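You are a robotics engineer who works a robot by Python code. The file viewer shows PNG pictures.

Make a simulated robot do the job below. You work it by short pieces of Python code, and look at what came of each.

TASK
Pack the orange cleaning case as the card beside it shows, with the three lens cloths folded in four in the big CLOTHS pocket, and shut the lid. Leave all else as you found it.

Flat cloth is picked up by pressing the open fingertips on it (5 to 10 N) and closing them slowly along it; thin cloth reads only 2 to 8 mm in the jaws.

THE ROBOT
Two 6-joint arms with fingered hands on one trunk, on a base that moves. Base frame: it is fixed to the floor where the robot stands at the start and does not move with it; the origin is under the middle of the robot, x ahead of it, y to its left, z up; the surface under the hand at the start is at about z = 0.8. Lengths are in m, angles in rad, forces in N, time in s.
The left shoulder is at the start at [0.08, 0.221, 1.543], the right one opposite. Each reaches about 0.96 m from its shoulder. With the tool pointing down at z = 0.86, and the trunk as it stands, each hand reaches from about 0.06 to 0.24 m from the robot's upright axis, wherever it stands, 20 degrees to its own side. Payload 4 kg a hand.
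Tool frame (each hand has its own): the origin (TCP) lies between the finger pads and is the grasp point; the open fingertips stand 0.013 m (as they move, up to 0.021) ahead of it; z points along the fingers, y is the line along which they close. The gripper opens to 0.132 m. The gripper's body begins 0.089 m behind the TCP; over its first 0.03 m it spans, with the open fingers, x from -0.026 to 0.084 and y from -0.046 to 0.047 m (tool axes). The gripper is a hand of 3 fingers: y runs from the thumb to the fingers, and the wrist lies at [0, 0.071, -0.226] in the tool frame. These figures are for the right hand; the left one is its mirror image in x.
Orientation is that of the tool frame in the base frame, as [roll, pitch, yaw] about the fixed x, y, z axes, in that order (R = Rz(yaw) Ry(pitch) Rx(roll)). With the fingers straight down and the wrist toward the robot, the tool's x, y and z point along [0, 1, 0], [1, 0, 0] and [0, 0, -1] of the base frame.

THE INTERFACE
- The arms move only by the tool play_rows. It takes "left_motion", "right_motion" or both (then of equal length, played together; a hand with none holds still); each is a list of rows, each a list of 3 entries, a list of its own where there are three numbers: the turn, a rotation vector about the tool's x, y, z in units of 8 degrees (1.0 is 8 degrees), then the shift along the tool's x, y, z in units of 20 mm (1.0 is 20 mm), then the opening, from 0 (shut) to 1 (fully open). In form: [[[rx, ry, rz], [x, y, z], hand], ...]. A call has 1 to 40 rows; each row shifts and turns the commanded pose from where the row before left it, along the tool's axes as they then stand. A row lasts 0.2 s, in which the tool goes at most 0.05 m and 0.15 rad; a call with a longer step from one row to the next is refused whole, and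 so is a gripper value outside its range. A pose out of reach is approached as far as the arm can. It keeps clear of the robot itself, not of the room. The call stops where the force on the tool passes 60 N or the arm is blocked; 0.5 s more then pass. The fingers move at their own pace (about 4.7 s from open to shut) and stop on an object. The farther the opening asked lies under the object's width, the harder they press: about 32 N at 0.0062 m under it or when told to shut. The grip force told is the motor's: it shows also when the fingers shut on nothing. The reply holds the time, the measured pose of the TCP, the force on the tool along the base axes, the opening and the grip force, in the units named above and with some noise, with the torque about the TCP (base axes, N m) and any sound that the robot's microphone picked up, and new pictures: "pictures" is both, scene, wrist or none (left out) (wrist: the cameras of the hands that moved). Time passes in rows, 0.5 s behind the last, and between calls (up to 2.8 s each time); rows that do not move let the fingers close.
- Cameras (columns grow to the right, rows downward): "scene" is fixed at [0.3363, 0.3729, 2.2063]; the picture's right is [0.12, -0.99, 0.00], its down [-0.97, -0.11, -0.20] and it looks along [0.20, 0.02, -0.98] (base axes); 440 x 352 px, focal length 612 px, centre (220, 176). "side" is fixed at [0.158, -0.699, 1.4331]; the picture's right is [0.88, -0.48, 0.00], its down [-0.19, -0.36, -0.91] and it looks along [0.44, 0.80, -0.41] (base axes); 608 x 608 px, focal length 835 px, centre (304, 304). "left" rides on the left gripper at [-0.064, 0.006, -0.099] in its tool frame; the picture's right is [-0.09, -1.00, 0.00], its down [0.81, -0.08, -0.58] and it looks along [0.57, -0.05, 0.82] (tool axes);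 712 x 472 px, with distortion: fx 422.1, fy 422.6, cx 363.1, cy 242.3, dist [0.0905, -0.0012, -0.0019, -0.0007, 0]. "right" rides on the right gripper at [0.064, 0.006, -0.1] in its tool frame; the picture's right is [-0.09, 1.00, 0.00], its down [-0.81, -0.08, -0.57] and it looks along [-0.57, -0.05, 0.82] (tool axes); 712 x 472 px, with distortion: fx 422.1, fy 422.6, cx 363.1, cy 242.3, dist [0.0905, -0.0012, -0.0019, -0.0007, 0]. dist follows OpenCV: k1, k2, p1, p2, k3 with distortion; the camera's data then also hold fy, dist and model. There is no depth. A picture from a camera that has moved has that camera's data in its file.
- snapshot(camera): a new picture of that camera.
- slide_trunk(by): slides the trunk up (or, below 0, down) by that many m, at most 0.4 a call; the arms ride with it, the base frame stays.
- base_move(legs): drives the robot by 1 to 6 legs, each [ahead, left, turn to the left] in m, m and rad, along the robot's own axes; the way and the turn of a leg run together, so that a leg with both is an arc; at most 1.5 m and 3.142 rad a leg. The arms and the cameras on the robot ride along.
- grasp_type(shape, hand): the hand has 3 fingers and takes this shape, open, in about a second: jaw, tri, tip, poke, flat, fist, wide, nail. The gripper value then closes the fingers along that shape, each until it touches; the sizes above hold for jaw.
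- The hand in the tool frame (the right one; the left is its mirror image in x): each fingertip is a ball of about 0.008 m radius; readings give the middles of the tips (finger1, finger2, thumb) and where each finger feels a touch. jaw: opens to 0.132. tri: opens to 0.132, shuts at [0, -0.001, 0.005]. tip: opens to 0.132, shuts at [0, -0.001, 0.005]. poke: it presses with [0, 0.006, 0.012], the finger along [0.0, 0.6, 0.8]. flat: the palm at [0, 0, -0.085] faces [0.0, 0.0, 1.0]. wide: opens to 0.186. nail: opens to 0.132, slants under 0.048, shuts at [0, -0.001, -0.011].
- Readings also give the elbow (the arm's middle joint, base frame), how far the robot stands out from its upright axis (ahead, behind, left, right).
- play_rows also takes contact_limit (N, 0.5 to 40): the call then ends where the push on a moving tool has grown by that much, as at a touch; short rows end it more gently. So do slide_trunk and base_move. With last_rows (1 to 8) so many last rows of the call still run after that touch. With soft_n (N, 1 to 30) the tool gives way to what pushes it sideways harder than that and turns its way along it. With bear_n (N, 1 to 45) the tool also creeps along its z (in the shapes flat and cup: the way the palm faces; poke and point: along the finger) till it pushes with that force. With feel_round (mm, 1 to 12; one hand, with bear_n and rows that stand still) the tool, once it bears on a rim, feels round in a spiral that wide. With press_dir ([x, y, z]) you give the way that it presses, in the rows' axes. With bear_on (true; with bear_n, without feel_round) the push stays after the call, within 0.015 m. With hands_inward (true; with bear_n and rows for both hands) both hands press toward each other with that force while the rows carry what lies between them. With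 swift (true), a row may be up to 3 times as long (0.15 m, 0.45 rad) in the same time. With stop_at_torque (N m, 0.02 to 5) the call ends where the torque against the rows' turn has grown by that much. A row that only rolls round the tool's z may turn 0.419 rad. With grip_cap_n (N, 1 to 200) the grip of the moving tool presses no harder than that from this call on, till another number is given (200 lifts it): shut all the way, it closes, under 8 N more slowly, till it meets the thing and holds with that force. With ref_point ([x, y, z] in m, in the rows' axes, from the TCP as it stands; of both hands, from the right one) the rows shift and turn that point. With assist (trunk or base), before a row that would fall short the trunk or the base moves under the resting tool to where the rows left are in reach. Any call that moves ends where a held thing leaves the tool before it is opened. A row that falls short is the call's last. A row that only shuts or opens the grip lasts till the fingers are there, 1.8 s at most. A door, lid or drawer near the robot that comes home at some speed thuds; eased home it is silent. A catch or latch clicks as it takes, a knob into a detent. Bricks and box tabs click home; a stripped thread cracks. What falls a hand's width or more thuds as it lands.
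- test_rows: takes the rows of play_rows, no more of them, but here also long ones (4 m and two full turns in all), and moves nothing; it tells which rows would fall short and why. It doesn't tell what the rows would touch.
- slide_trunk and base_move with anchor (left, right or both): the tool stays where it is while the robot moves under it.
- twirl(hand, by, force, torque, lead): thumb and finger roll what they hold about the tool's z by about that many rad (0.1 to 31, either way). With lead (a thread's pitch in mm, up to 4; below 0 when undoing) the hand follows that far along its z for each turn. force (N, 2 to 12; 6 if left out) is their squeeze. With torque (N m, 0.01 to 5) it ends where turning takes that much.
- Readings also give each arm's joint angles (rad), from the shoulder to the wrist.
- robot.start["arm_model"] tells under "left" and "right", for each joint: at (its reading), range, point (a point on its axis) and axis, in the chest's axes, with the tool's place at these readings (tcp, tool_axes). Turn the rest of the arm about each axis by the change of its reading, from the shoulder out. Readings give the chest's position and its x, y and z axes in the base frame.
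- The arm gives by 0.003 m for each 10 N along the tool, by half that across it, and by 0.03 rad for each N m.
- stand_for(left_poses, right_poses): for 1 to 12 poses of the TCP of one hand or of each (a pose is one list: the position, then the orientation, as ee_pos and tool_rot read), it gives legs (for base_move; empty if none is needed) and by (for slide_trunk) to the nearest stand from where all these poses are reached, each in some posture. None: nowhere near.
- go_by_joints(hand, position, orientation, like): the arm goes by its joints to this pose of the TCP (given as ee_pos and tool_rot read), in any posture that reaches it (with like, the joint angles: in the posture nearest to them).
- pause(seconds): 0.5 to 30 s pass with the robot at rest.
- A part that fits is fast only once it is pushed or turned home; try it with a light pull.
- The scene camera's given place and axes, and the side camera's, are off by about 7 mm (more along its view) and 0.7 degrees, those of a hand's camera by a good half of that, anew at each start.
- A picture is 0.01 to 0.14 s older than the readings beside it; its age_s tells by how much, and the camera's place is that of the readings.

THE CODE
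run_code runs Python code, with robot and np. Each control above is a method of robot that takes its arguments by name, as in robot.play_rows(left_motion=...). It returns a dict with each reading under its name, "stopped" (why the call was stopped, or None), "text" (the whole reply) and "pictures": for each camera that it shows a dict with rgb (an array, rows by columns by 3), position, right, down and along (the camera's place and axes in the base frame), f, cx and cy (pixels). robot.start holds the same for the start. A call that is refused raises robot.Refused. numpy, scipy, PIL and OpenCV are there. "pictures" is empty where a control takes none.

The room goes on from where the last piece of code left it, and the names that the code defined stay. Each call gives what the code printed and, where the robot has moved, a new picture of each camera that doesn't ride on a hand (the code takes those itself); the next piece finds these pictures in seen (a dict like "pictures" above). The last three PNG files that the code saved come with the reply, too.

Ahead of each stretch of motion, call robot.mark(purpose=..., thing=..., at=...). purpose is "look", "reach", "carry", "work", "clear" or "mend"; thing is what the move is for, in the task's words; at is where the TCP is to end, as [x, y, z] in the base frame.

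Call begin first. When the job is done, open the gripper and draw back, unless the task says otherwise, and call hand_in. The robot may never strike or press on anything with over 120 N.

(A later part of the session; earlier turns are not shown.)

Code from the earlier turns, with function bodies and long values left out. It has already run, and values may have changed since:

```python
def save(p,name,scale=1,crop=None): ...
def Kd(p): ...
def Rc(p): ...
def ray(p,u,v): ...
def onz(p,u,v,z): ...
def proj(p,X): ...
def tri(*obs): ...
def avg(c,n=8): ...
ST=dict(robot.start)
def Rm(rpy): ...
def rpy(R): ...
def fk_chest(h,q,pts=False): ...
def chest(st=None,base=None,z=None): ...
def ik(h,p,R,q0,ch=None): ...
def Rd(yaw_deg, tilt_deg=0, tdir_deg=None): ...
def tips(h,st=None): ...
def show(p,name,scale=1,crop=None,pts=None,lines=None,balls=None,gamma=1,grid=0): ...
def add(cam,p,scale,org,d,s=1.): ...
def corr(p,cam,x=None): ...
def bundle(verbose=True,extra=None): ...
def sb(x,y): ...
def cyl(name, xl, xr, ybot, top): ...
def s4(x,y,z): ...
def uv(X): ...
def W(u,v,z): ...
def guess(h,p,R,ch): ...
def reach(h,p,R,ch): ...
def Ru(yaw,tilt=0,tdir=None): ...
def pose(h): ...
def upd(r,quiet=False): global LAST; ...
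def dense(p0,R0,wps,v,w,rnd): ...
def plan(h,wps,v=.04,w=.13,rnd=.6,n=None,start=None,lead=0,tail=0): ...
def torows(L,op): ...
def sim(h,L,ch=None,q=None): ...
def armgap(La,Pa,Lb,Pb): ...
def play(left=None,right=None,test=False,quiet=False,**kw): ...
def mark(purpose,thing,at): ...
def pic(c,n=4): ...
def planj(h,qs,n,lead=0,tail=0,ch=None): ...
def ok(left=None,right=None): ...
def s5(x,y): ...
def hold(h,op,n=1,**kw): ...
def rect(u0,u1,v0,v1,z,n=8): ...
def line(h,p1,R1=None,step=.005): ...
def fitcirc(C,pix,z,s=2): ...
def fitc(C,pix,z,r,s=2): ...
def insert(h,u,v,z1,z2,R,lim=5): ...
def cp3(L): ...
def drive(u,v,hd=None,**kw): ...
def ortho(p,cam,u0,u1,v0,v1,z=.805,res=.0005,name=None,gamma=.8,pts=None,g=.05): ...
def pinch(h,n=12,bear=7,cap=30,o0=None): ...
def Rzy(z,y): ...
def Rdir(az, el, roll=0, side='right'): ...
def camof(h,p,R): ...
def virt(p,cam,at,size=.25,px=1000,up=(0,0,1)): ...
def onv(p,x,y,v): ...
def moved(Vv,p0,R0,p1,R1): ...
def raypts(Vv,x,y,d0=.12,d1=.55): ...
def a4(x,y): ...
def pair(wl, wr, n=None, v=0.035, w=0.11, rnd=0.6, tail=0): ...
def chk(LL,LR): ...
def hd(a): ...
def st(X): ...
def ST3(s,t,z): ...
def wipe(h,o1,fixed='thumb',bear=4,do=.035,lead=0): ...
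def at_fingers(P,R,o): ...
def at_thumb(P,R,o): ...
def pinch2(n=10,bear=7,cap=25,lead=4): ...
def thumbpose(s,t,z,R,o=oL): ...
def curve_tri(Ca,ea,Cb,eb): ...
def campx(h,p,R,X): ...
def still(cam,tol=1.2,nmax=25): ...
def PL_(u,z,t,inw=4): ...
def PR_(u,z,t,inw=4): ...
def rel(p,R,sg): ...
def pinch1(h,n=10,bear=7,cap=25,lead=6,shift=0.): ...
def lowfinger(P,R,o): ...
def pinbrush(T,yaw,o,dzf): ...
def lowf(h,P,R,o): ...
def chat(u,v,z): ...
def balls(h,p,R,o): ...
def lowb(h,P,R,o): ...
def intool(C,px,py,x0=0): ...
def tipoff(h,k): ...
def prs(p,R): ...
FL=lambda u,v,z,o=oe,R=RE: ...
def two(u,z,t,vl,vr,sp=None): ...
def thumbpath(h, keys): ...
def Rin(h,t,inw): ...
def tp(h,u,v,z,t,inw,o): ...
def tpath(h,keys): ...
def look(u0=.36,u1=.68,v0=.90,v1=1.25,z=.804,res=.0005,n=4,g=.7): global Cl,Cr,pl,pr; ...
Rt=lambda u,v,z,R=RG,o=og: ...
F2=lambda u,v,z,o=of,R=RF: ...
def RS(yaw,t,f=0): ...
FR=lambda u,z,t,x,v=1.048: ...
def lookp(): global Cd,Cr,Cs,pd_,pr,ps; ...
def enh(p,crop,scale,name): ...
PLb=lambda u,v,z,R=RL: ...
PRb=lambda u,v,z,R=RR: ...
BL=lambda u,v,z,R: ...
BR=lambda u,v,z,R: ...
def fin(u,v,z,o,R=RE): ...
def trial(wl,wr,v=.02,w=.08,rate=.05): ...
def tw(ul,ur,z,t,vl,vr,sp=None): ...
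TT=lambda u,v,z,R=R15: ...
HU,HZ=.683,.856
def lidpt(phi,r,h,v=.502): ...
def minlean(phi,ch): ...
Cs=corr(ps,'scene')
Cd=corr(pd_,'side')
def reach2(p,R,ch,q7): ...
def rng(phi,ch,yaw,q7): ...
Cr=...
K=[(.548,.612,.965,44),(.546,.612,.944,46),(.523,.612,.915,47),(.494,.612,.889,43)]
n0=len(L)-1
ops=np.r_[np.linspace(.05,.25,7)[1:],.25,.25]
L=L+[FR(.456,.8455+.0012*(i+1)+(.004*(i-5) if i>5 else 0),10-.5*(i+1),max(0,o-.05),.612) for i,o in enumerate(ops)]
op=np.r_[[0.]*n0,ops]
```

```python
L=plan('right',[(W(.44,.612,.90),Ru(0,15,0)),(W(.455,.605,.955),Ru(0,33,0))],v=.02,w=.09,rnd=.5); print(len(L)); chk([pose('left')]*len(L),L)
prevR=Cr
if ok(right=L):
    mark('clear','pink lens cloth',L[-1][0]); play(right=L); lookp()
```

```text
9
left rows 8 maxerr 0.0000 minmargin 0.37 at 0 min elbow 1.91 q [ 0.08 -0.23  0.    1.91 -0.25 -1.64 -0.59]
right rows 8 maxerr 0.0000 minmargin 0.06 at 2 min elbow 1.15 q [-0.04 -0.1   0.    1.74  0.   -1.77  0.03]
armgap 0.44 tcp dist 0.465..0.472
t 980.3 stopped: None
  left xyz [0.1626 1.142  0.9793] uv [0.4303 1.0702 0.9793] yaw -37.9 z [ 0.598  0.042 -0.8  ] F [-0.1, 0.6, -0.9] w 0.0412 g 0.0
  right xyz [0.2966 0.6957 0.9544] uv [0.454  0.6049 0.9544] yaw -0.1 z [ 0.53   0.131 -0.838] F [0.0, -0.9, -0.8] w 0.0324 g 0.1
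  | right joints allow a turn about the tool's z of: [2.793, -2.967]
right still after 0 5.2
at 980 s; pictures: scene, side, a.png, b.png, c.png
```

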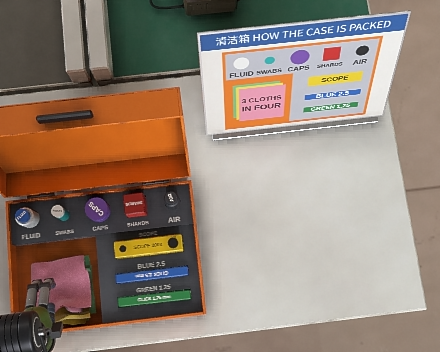

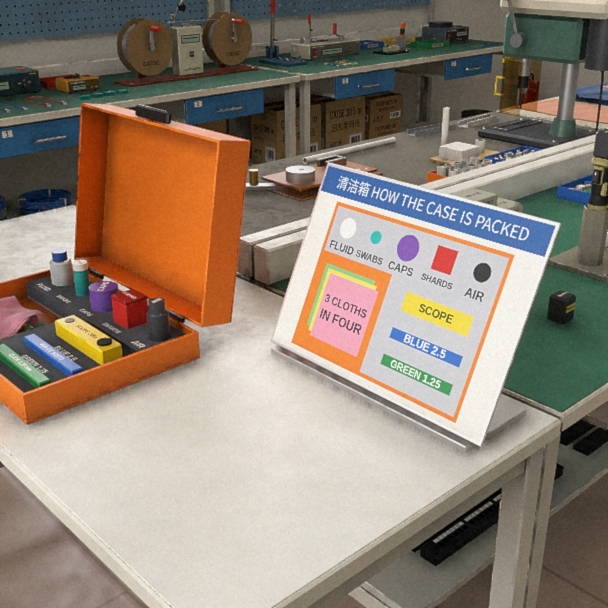

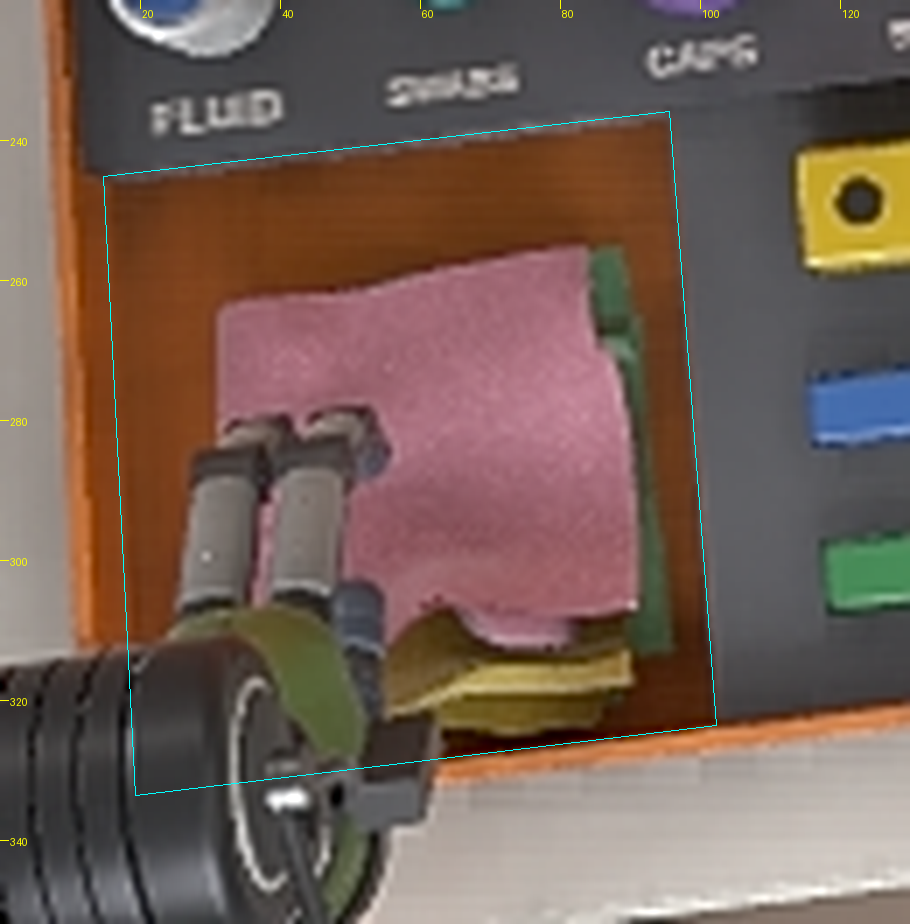

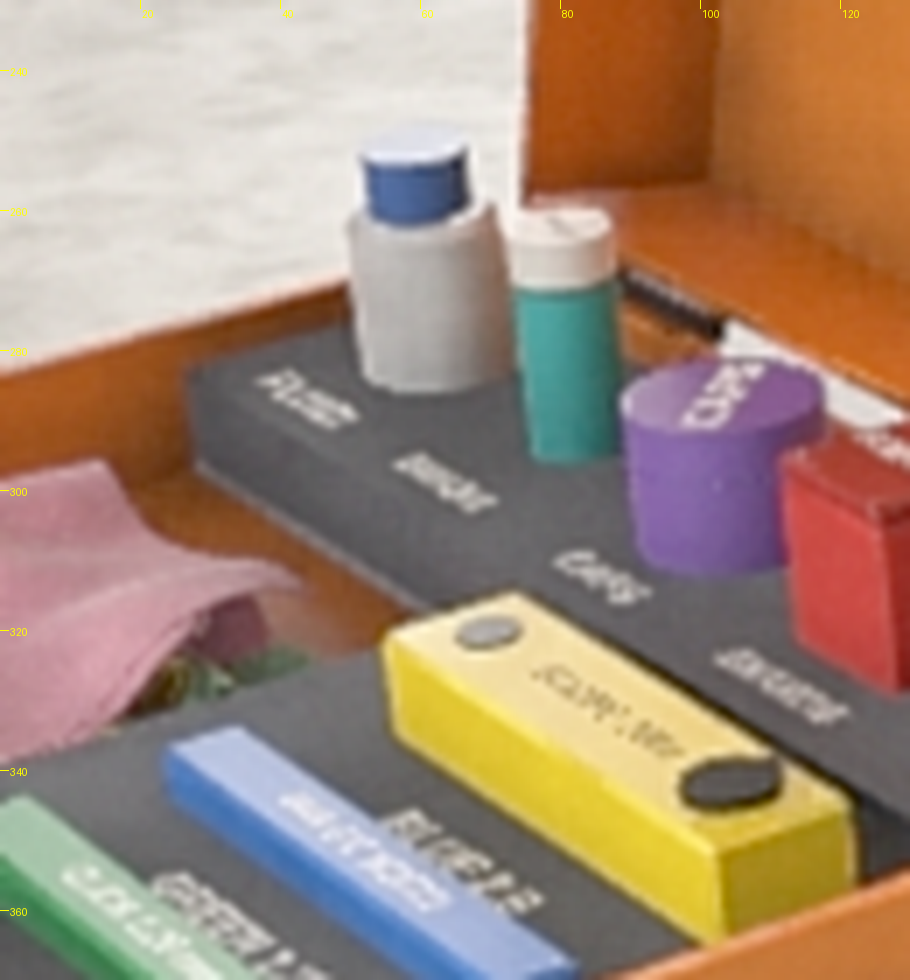

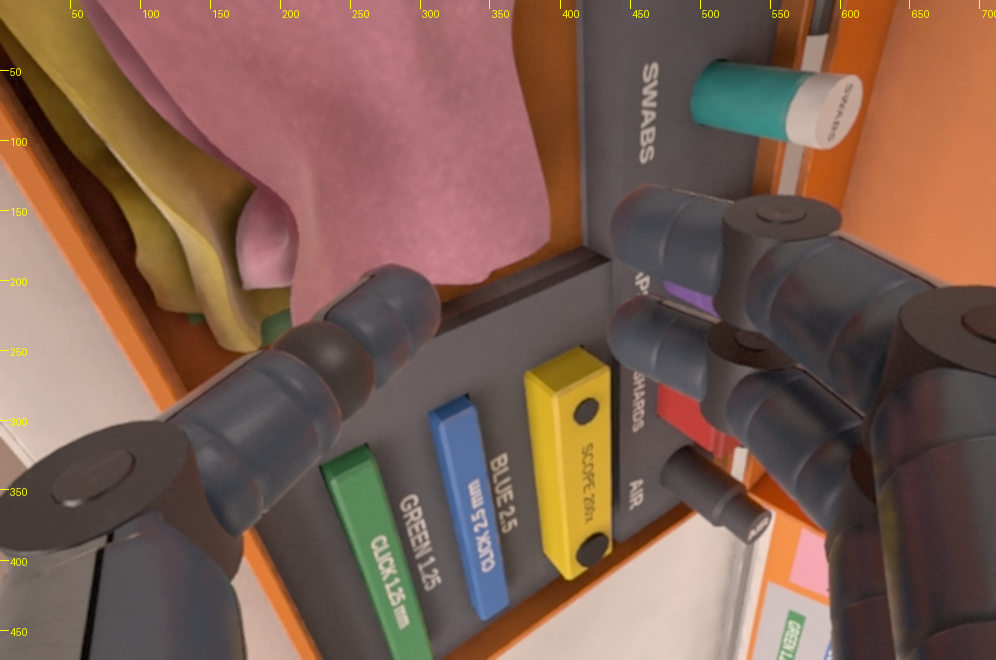

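```python
for nm,obs in [('far left',[(Cs,31.5,263.5),(Cd,14.5,296)]),('far right',[(Cs,84,255),(Cd,43,314)]),('far right b',[(Cs,84,255),(Cr,392,168)]),('near right',[(Cs,91,307),(prevR,367,343)]),('bulge',[(prevR,334,266),(Cr,174,202)]),('bulge b',[(Cs,81,311),(Cr,174,202)]),('yellow nr',[(prevR,328,315),(Cr,180,250)])]:
    X,e=tri(*obs); print(nm,uv(X).round(4),e)
show(Cr,'a.png',scale=4,crop=(0,0,330,280),gamma=.7,grid=20)
pr0=None
show(prevR,'b.png',scale=5,crop=(230,120,450,360),gamma=.7,grid=20)
```

```text
far left [0.5348 0.6642 0.8407] [0.0019, 0.0019]
far right [0.5368 0.5485 0.8433] [0.0016, 0.0016]
far right b [0.5393 0.5494 0.8381] [0.0008, 0.0008]
near right [0.4255 0.5405 0.8459] [0.0019, 0.0019]
bulge [0.4175 0.5709 0.8303] [0.0014, 0.0014]
bulge b [0.4173 0.5676 0.8216] [0.0006, 0.0006]
yellow nr [0.4111 0.545  0.8305] [0.0014, 0.0014]
at 980 s; pictures: a.png, b.png
```

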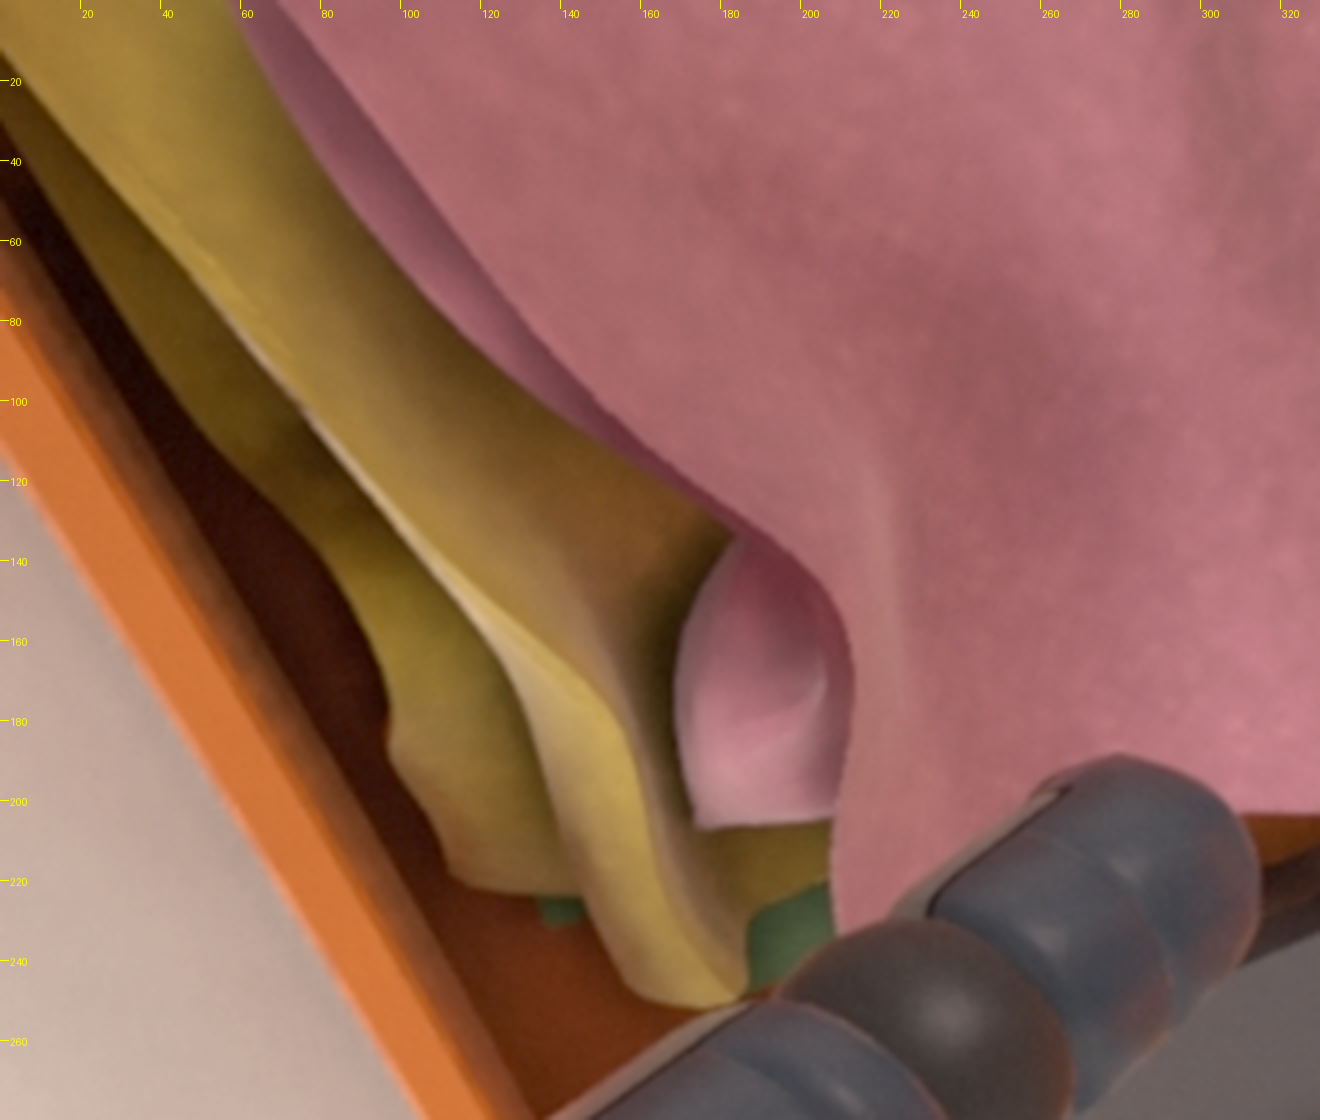

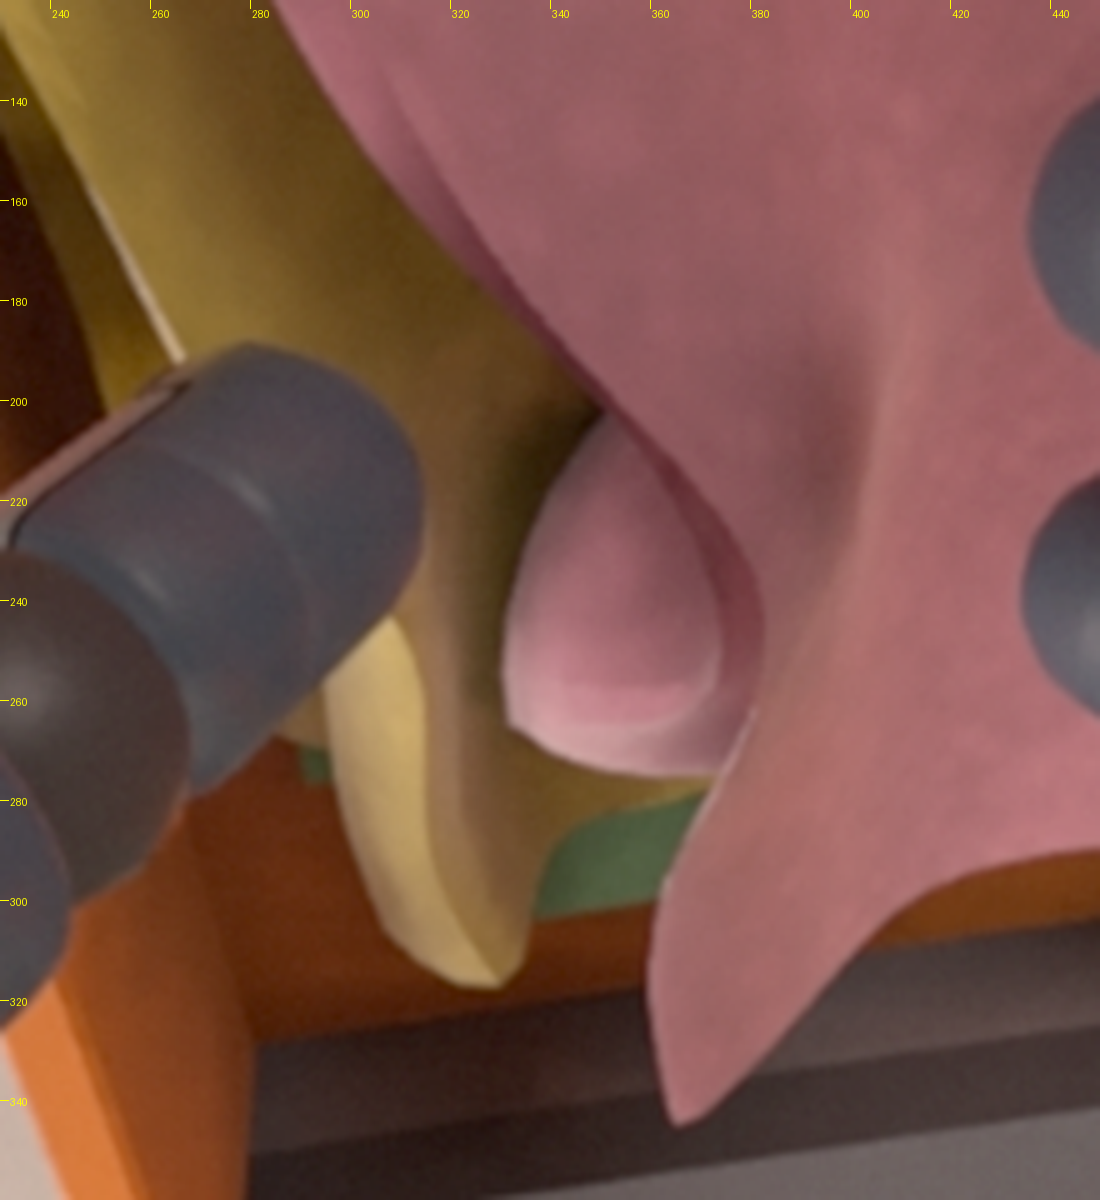

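```python
vt=.502; oo=.42
wp=[(W(.51,.575,1.04),Ru(0,47,0)),(W(.62,.525,1.145),Ru(0,55,0)),(at_fingers(W(.755,vt,1.198),Ru(0,52,0),oo),Ru(0,52,0),.018)]
L=plan('right',wp,v=.03,w=.1,rnd=.8); n=len(L)-1; print(n); chk([pose('left')]*len(L),L)
op=np.minimum(oo,.25+.03*np.arange(1,n+1))
for i in range(n-8,n): print(balls('right',*L[i+1],op[i])[::2])
if ok(right=(L,op)):
    mark('reach','lid',L[-1][0]); play(right=(L,op))
    print([uv(np.array(t)).round(4) for t in tips('right')])
    ps=pic('scene',4); pd_=pic('side',4); pr=pic('right',3); Cr=corr(pr,'right'); Cs=corr(ps,'scene'); Cd=corr(pd_,'side')
    def lidlines(phi):
        out=[np.array([lidpt(phi,r,h,v) for v in (.292,.712)]) for r,h in [(.3,0),(.3,.061)]]
        for v in (.4525,.551): out.append(np.array([lidpt(phi,r,h,v) for r,h in [(.3,.011),(.321,.011),(.321,.023),(.3,.023)]]))
        return out
    show(Cr,'a.png',scale=1.6,gamma=.7,grid=50,lines=lidlines(100.6)); show(Cd,'b.png',scale=6,crop=(50,30,230,170),gamma=.7,grid=20,balls=tips('right')); show(Cs,'c.png',scale=5,crop=(0,70,200,352),gamma=.8,grid=20)
```

```text
19
left rows 19 maxerr 0.0000 minmargin 0.37 at 0 min elbow 1.91 q [ 0.08 -0.22  0.    1.91 -0.25 -1.64 -0.59]
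right rows 19 maxerr 0.0000 minmargin 0.22 at 13 min elbow 1.42 q [ 0.16  0.55  0.    1.42  0.03 -1.76 -0.15]
armgap 0.44 tcp dist 0.467..0.671
[array([0.665, 0.533, 1.176]), array([0.622, 0.521, 1.118])]
[array([0.682, 0.529, 1.18 ]), array([0.639, 0.517, 1.122])]
[array([0.699, 0.526, 1.185]), array([0.655, 0.514, 1.127])]
[array([0.716, 0.522, 1.189]), array([0.671, 0.51 , 1.131])]
[array([0.733, 0.519, 1.193]), array([0.688, 0.507, 1.136])]
[array([0.747, 0.516, 1.196]), array([0.702, 0.504, 1.139])]
[array([0.754, 0.514, 1.198]), array([0.708, 0.502, 1.141])]
[array([0.755, 0.514, 1.198]), array([0.71 , 0.502, 1.142])]
t 985.2 stopped: None
  left xyz [0.1625 1.1418 0.9794] uv [0.4302 1.0701 0.9794] yaw -37.9 z [ 0.598  0.042 -0.8  ] F [0.0, 0.6, -0.9] w 0.0412 g 0.1
  right xyz [0.5888 0.6616 1.1736] uv [0.7296 0.5021 1.1736] yaw -0.1 z [ 0.769  0.186 -0.612] F [-1.0, -1.0, -0.5] w 0.0544 g 0.1
  | right joints allow a turn about the tool's z of: [3.142, -2.618]
[array([0.7554, 0.5147, 1.1979]), array([0.7555, 0.4892, 1.198 ]), array([0.7096, 0.5023, 1.1423])]
at 985 s; pictures: scene, side, a.png, b.png, c.png
```

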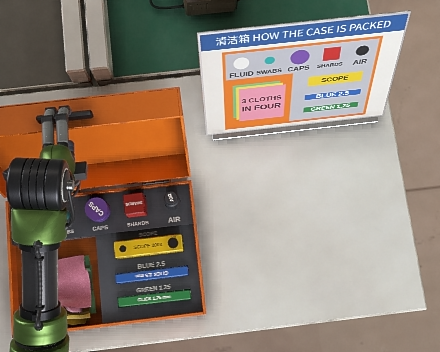

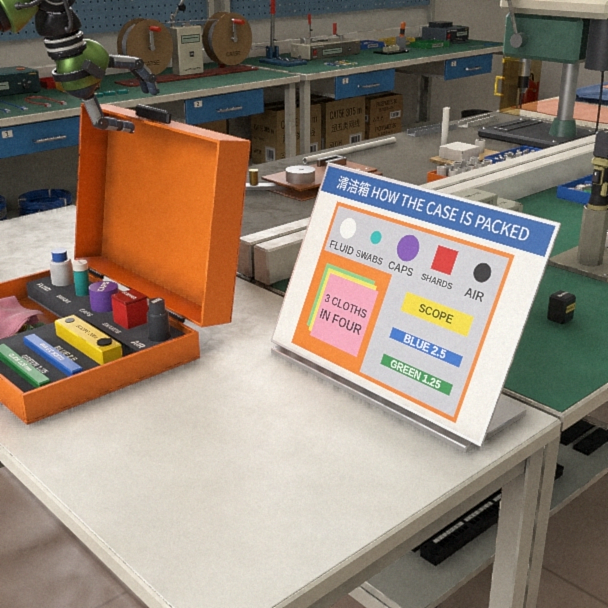

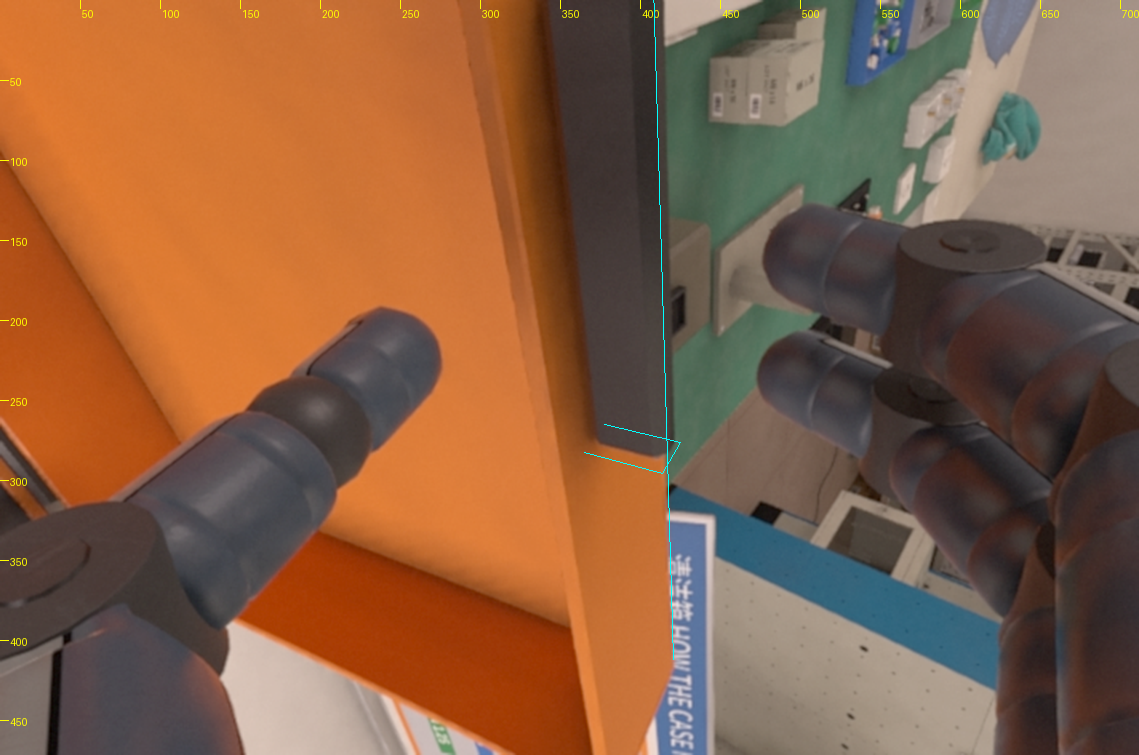

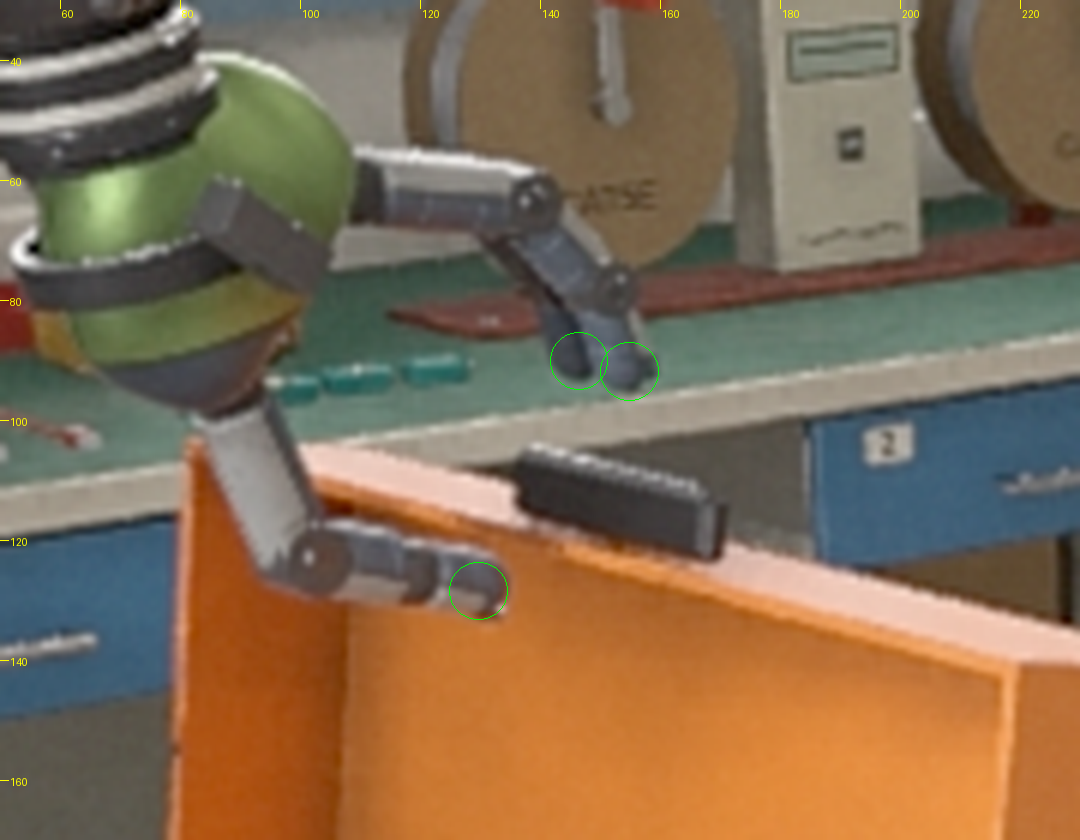

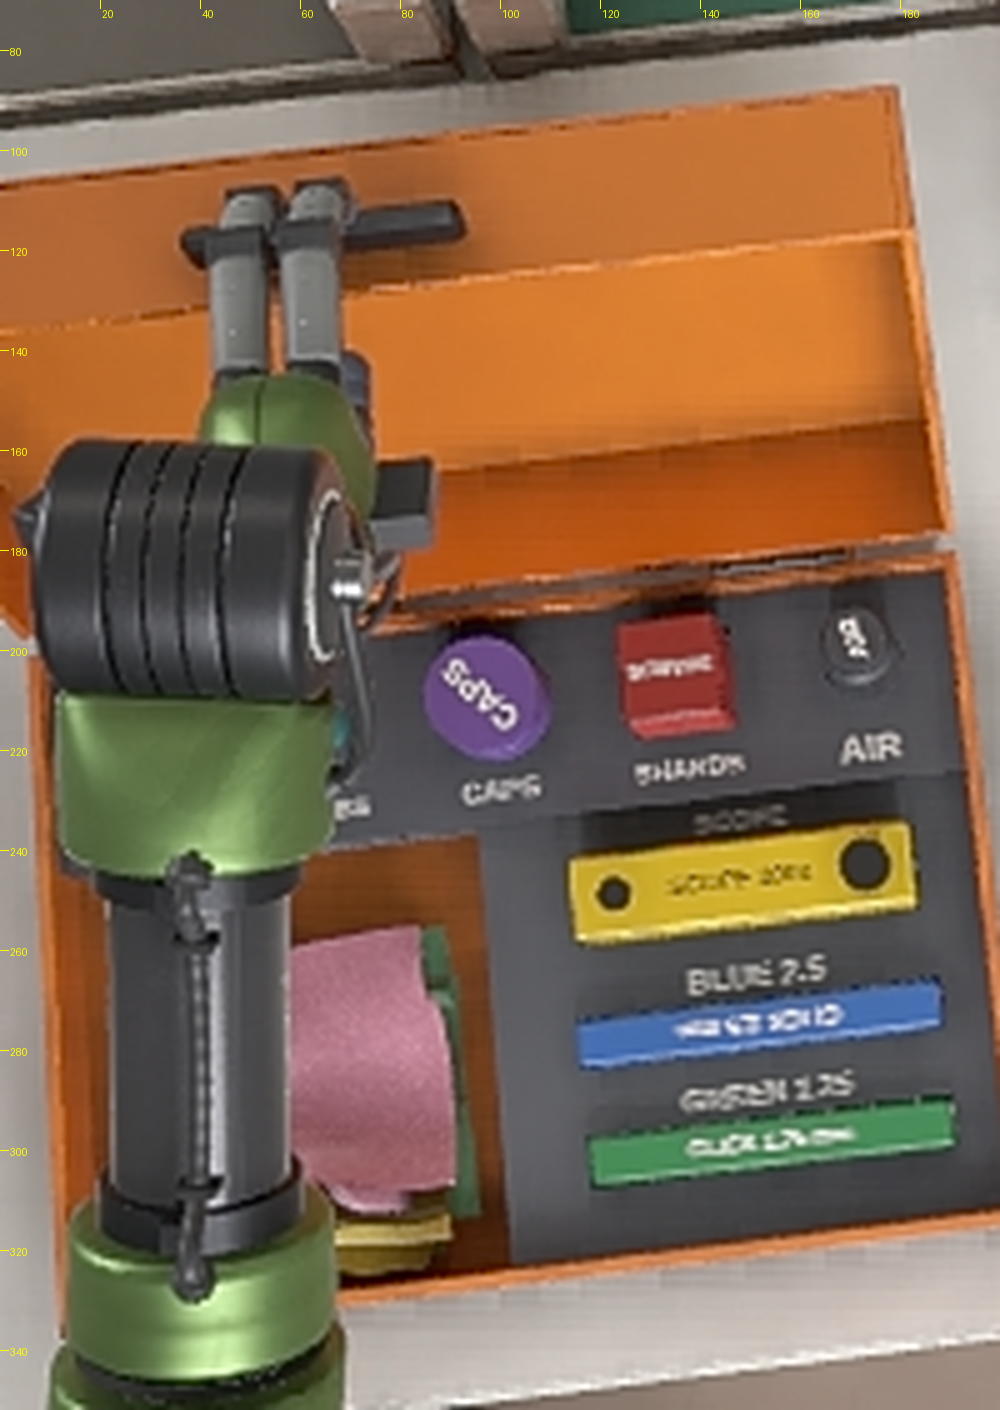

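```python
def rh(X,phi=100.6):
    u,v,z=uv(X); a=np.radians(phi); d=np.array([u-HU,z-HZ]); return round(float(d@[-np.cos(a),np.sin(a)]),4),round(float(d@[np.sin(a),np.cos(a)]),4),round(float(v),4)
for nm,obs in [('front base',[(Cr,374,276),(Cd,166,122.5),(Cs,92.5,117.5)]),('front top',[(Cr,409,284),(Cd,166.5,113),(Cs,91.5,114)]),('back top',[(Cr,421,274),(Cd,170,114),(Cs,90.5,110.5)]),('rim corner',[(Cd,218.5,140),(Cs,183,115.5)]),('outer corner',[(Cr,420,420),(Cs,180,87.5),(Cd,250,140.5)])]:
    X,e=tri(*obs); print(nm,uv(X).round(4),rh(X),e)
# rim edges: plane through the hand camera crossed with h=0 plane
for nm,pts in [('rim outer',[(299,0),(335,200),(352,310)]),('rim inner',[(286,0),(326,200),(347,310)]),('tab base',[(343,0),(360,130),(373,260)]),('tab topfront',[(390,0),(400,130),(408,260)]),('tab top',[(414,0),(418,130),(421,260)])]:
    for px in pts:
        o,w=ray(Cr,*px); out=[]
        for h in ((0,.003) if 'rim' in nm else (.011,.015,.02)):
            P0=lidpt(100.6,.3,h); nrm=lidpt(100.6,.3,h+1)-P0; X=o+w*((P0-o)@nrm)/(w@nrm); out.append(rh(X))
        print(nm,out)
show(Cr,'a.png',scale=4,crop=(280,150,520,330),gamma=.55,grid=20)
show(Cd,'b.png',scale=8,crop=(150,270,260,370),gamma=.7,grid=10,pts=[W(HU,.292,HZ)])
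```

```text
front base [0.7518 0.4561 1.1527] (0.3043, 0.013, 0.4561) [0.0009, 0.0007, 0.0012]
front top [0.7541 0.4558 1.1675] (0.3192, 0.0126, 0.4558) [0.0009, 0.0011, 0.0012]
back top [0.7612 0.4563 1.1666] (0.3197, 0.0197, 0.4563) [0.0009, 0.0014, 0.0006]
rim corner [0.7378 0.2942 1.1528] (0.3018, -0.0008, 0.2942) [0.0011, 0.0011]
outer corner [0.7947 0.2925 1.1428] (0.3024, 0.057, 0.2925) [0.0019, 0.0016, 0.0007]
rim outer [(0.2989, 0.0, 0.552), (0.2968, 0.003, 0.5517)]
rim outer [(0.2997, 0.0, 0.497), (0.2976, 0.003, 0.495)]
rim outer [(0.2992, 0.0, 0.4473), (0.2971, 0.003, 0.4437)]
rim inner [(0.2951, 0.0, 0.5522), (0.2929, 0.003, 0.5518)]
rim inner [(0.2962, 0.0, 0.4964), (0.294, 0.003, 0.4943)]
rim inner [(0.2969, 0.0, 0.4464), (0.2947, 0.003, 0.4428)]
tab base [(0.3047, 0.011, 0.5503), (0.3024, 0.015, 0.5497), (0.2995, 0.02, 0.5491)]
tab base [(0.3055, 0.011, 0.5165), (0.3032, 0.015, 0.5148), (0.3003, 0.02, 0.5126)]
tab base [(0.3049, 0.011, 0.4655), (0.3025, 0.015, 0.4619), (0.2996, 0.02, 0.4574)]
tab topfront [(0.3179, 0.011, 0.5497), (0.316, 0.015, 0.5492), (0.3137, 0.02, 0.5485)]
tab topfront [(0.3189, 0.011, 0.5176), (0.3171, 0.015, 0.5159), (0.3148, 0.02, 0.5138)]
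tab topfront [(0.3193, 0.011, 0.4694), (0.3175, 0.015, 0.4659), (0.3153, 0.02, 0.4616)]
tab top [(0.3241, 0.011, 0.5495), (0.3225, 0.015, 0.5489), (0.3205, 0.02, 0.5482)]
tab top [(0.3245, 0.011, 0.518), (0.3229, 0.015, 0.5163), (0.3208, 0.02, 0.5142)]
tab top [(0.3243, 0.011, 0.4707), (0.3227, 0.015, 0.4673), (0.3207, 0.02, 0.463)]
at 985 s; pictures: a.png, b.png
```

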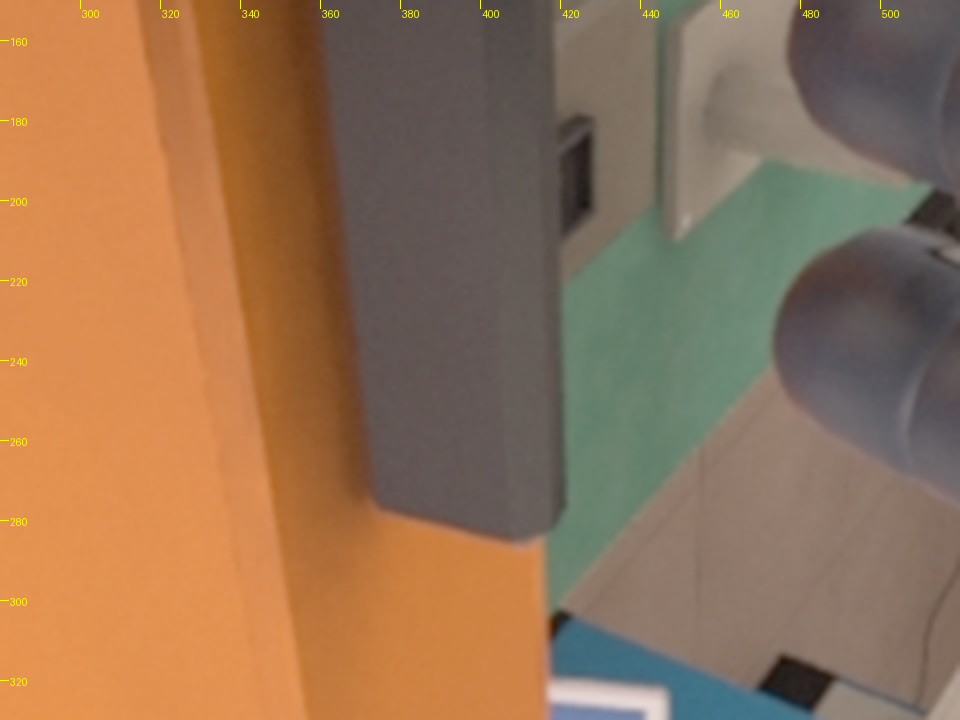

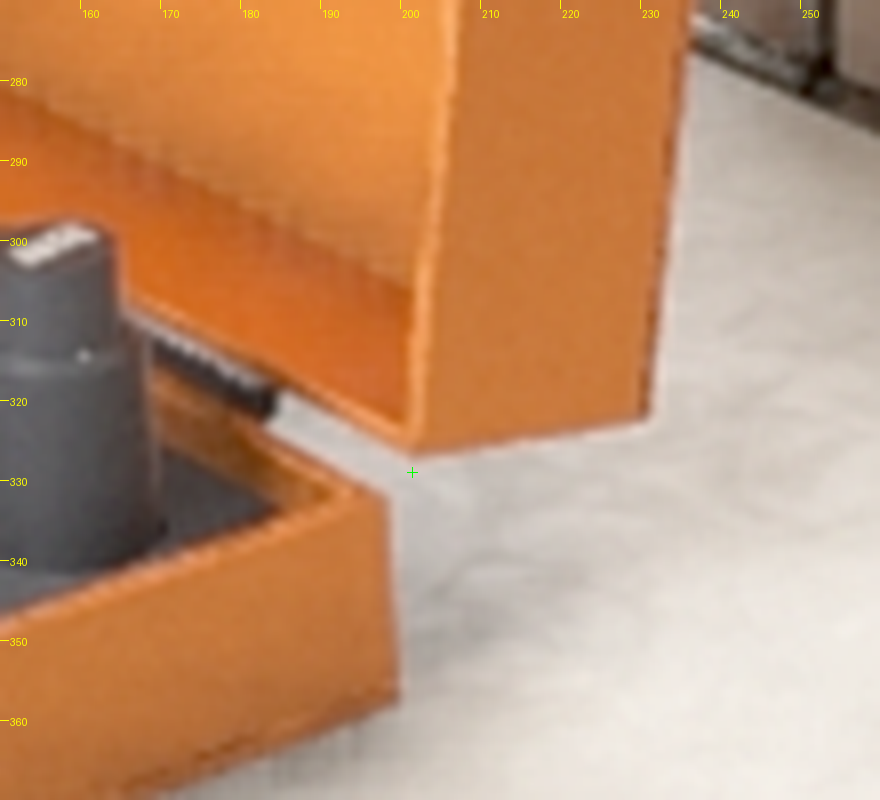

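```python
HU,HZ=.682,.853
def segd(P,A,B):
    t=np.clip((P-A)@(B-A)/((B-A)@(B-A)),0,1); return np.linalg.norm(P-(A+t[:,None]*(B-A)),axis=1)
def edge(a,b): return np.linspace(a,b,40)
OUT=np.vstack([edge((.300,.057),(.300,0)),edge((.300,0),(.304,0)),edge((.304,0),(.304,.0135)),edge((.304,.0135),(.324,.0135)),edge((.324,.0135),(.324,.023))])
leanf=lambda phi:np.interp(phi,[0,18,35,50,70,85,101],[80,69,59,55,54,52,50])
def cage(phi,clr=.003):
    al=np.radians(leanf(phi)-90+phi); b=max(0,al-np.radians(34))
    F=np.array([.3155,.023+.0085*np.tan(b)+.008/np.cos(b)+.0005])
    d=np.array([np.cos(al+np.radians(35)),-np.sin(al+np.radians(35))])
    for D in np.arange(.09,.02,-.0005):
        T=F-D*np.array([np.sin(al),np.cos(al)])
        if segd(OUT,T,T+.055*d).min()<.008+clr: break
    return F,D,T,np.degrees(al)
for phi in (100.6,90,80,70,60,50,45,40,35,30,20,10,0):
    F,D,T,al=cage(phi); print(phi,round(al,1),F.round(4),round(D,4),'open %.2f'%((D-.017)/.132),T.round(4))
def lidpose(phi,o,dh=0,dr=0):
    F=cage(phi)[0]; R=Ru(0,leanf(phi),0); return at_fingers(lidpt(phi,F[0]+dr,F[1]+dh,vt),R,o),R
Lt=[pose('right')]+[lidpose(p,.3) for p in np.arange(100.6,-1,-3)]
chk([pose('left')]*len(Lt),Lt); print(ok(right=(Lt,.3)))
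```

```text
100.6 60.6 [0.3155 0.0367] 0.03 open 0.10 [0.2894 0.022 ]
90 51.4 [0.3155 0.0345] 0.0345 open 0.13 [0.2885 0.013 ]
80 42.7 [0.3155 0.0329] 0.04 open 0.17 [0.2884 0.0035]
70 34.0 [0.3155 0.0315] 0.0445 open 0.21 [ 0.2906 -0.0054]
60 24.5 [0.3155 0.0315] 0.046 open 0.22 [ 0.2964 -0.0104]
50 15.0 [0.3155 0.0315] 0.0435 open 0.20 [ 0.3042 -0.0105]
45 11.3 [0.3155 0.0315] 0.0425 open 0.19 [ 0.3071 -0.0102]
40 7.7 [0.3155 0.0315] 0.041 open 0.18 [ 0.31   -0.0091]
35 4.0 [0.3155 0.0315] 0.038 open 0.16 [ 0.3128 -0.0064]
30 1.9 [0.3155 0.0315] 0.035 open 0.14 [ 0.3143 -0.0035]
20 -2.2 [0.3155 0.0315] 0.029 open 0.09 [0.3166 0.0025]
10 -6.1 [0.3155 0.0315] 0.029 open 0.09 [0.3186 0.0027]
0 -10.0 [0.3155 0.0315] 0.029 open 0.09 [0.3205 0.0029]
left rows 34 maxerr 0.0000 minmargin 0.37 at 0 min elbow 1.91 q [ 0.08 -0.23  0.    1.91 -0.25 -1.64 -0.59]
right rows 34 maxerr 0.0000 minmargin 0.18 at 9 min elbow 1.21 q [ 0.73 -0.41  0.    1.35  0.87 -0.58 -1.39]
armgap 0.358 tcp dist 0.569..0.673
right hand would fall short: row 25, 26, 27, 28, 29, 30, 31, 32, 33, 34 (row 25: the arm would meet the robot's body; short by 0.015 m and 0.035 rad; another posture of the arm reaches the last pose; with assist the robot looks for a place from which the rows are in reach)
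right fingertips at the last pose, as now bent (base frame): [[0.235, 0.587, 0.902], [0.24, 0.563, 0.902], [0.223, 0.571, 0.832]]
False
at 985 s; pictures: scene, side
```

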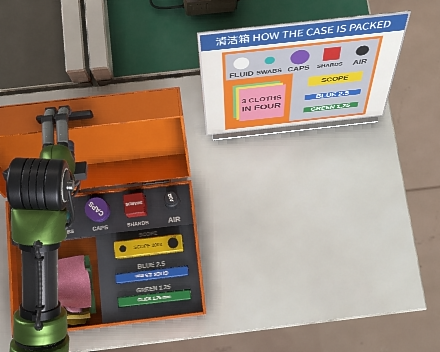

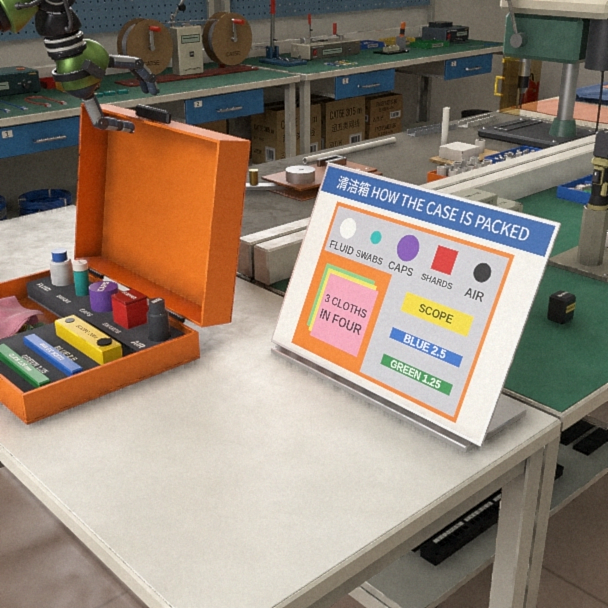

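```python
b=ST['robot x, y, heading']; bu,bv,_=uv([b[0],b[1],0])
def emu(nu,nv):
    sh=W(bu-nu,bv-nv,0); P=[lidpose(p,.15) for p in np.arange(70,-3,-3.)]
    P.append((P[-1][0]+W(-.045,0,.004),P[-1][1]))
    P=[(p+sh,R) for p,R in P]; L=plan('right',[P[0]],v=.04,w=.12,rnd=.2)+P[1:]
    t=robot.test_rows(right_motion=torows(L,.15)[:40])['text']
    m=[round(float(reach('right',*lidpose(p,.3),chat(nu,nv,1.57))[1]),2) for p in (100.6,90,80,70,50,20,0)]
    print((nu,nv),len(L)-1,m,t.split('\n')[0][:170] if 'fall short' in t else 'OK')
for c in [(-.032,.72),(-.06,.72),(-.09,.72),(-.09,.76),(-.09,.814),(-.06,.68),(-.032,.66)]: emu(*c)
```

```text
(-0.032, 0.72) 31 [0.34, 0.23, 0.18, 0.19, 0.33, 0.59, 0.69] OK
(-0.06, 0.72) 30 [0.41, 0.27, 0.21, 0.21, 0.33, 0.66, 0.75] OK
(-0.09, 0.72) 29 [0.51, 0.33, 0.25, 0.24, 0.33, 0.74, 0.82] OK
(-0.09, 0.76) 29 [0.51, 0.33, 0.25, 0.24, 0.33, 0.74, 0.83] OK
(-0.09, 0.814) 28 [0.53, 0.35, 0.26, 0.24, 0.32, 0.78, 0.87] OK
(-0.06, 0.68) 31 [0.42, 0.28, 0.21, 0.21, 0.32, 0.67, 0.77] OK
(-0.032, 0.66) 32 [0.35, 0.23, 0.18, 0.19, 0.32, 0.62, 0.73] OK
at 985 s; pictures: scene, side
```

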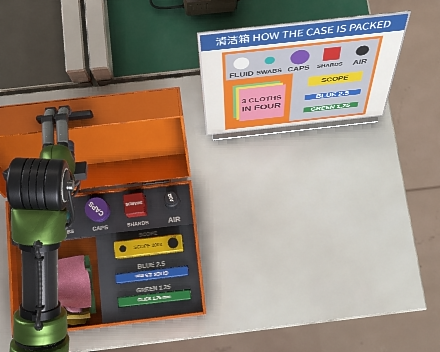

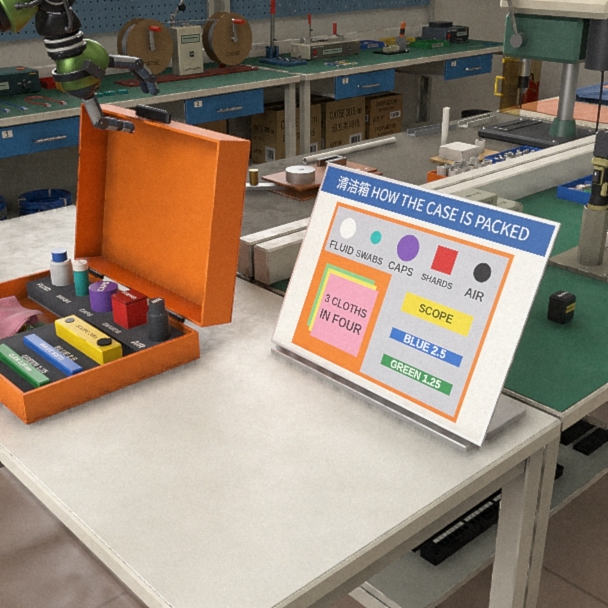

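```python
mark('reach','lid',pose('right')[0]); drive(-.045,.722,anchor='right'); print(ST['chest position'])
print([uv(np.array(t)).round(4) for t in tips('right')])
pr=pic('right',3); Cr=corr(pr,'right')
def lidlines(phi):
    out=[np.array([lidpt(phi,r,h,v) for v in np.linspace(.292,.56,12)]) for r,h in [(.304,0),(.304,.057)]]
    out.append(np.array([lidpt(phi,r,h,.456) for r,h in [(.304,.0135),(.324,.0135),(.324,.023),(.304,.023)]]))
    return out
show(Cr,'a.png',scale=1.6,gamma=.7,grid=50,lines=lidlines(100.6))
Lt=[pose('right')]+[lidpose(p,.3) for p in np.arange(100.6,-3,-3)]; print(ok(right=(Lt,.3)))
```

```text
t 987.9 stopped: None
  left xyz [0.1704 1.0522 0.9792] uv [0.4165 0.9812 0.9792] yaw -37.7 z [ 0.598  0.044 -0.8  ] F [0.1, 0.8, -0.6] w 0.0412 g 0.2
  right xyz [0.5878 0.6633 1.1742] uv [0.7291 0.5039 1.1742] yaw 0.2 z [ 0.768  0.188 -0.612] F [-0.8, -0.5, -1.1] w 0.0544 g 0.1
base [-0.0452  0.7239  0.    ] 0.1801702011920861
[-0.2124, 0.6944, 1.5705]
[array([0.7548, 0.5167, 1.1985]), array([0.755 , 0.4912, 1.1986]), array([0.709 , 0.5041, 1.1429])]
True
at 988 s; pictures: scene, side, a.png
```

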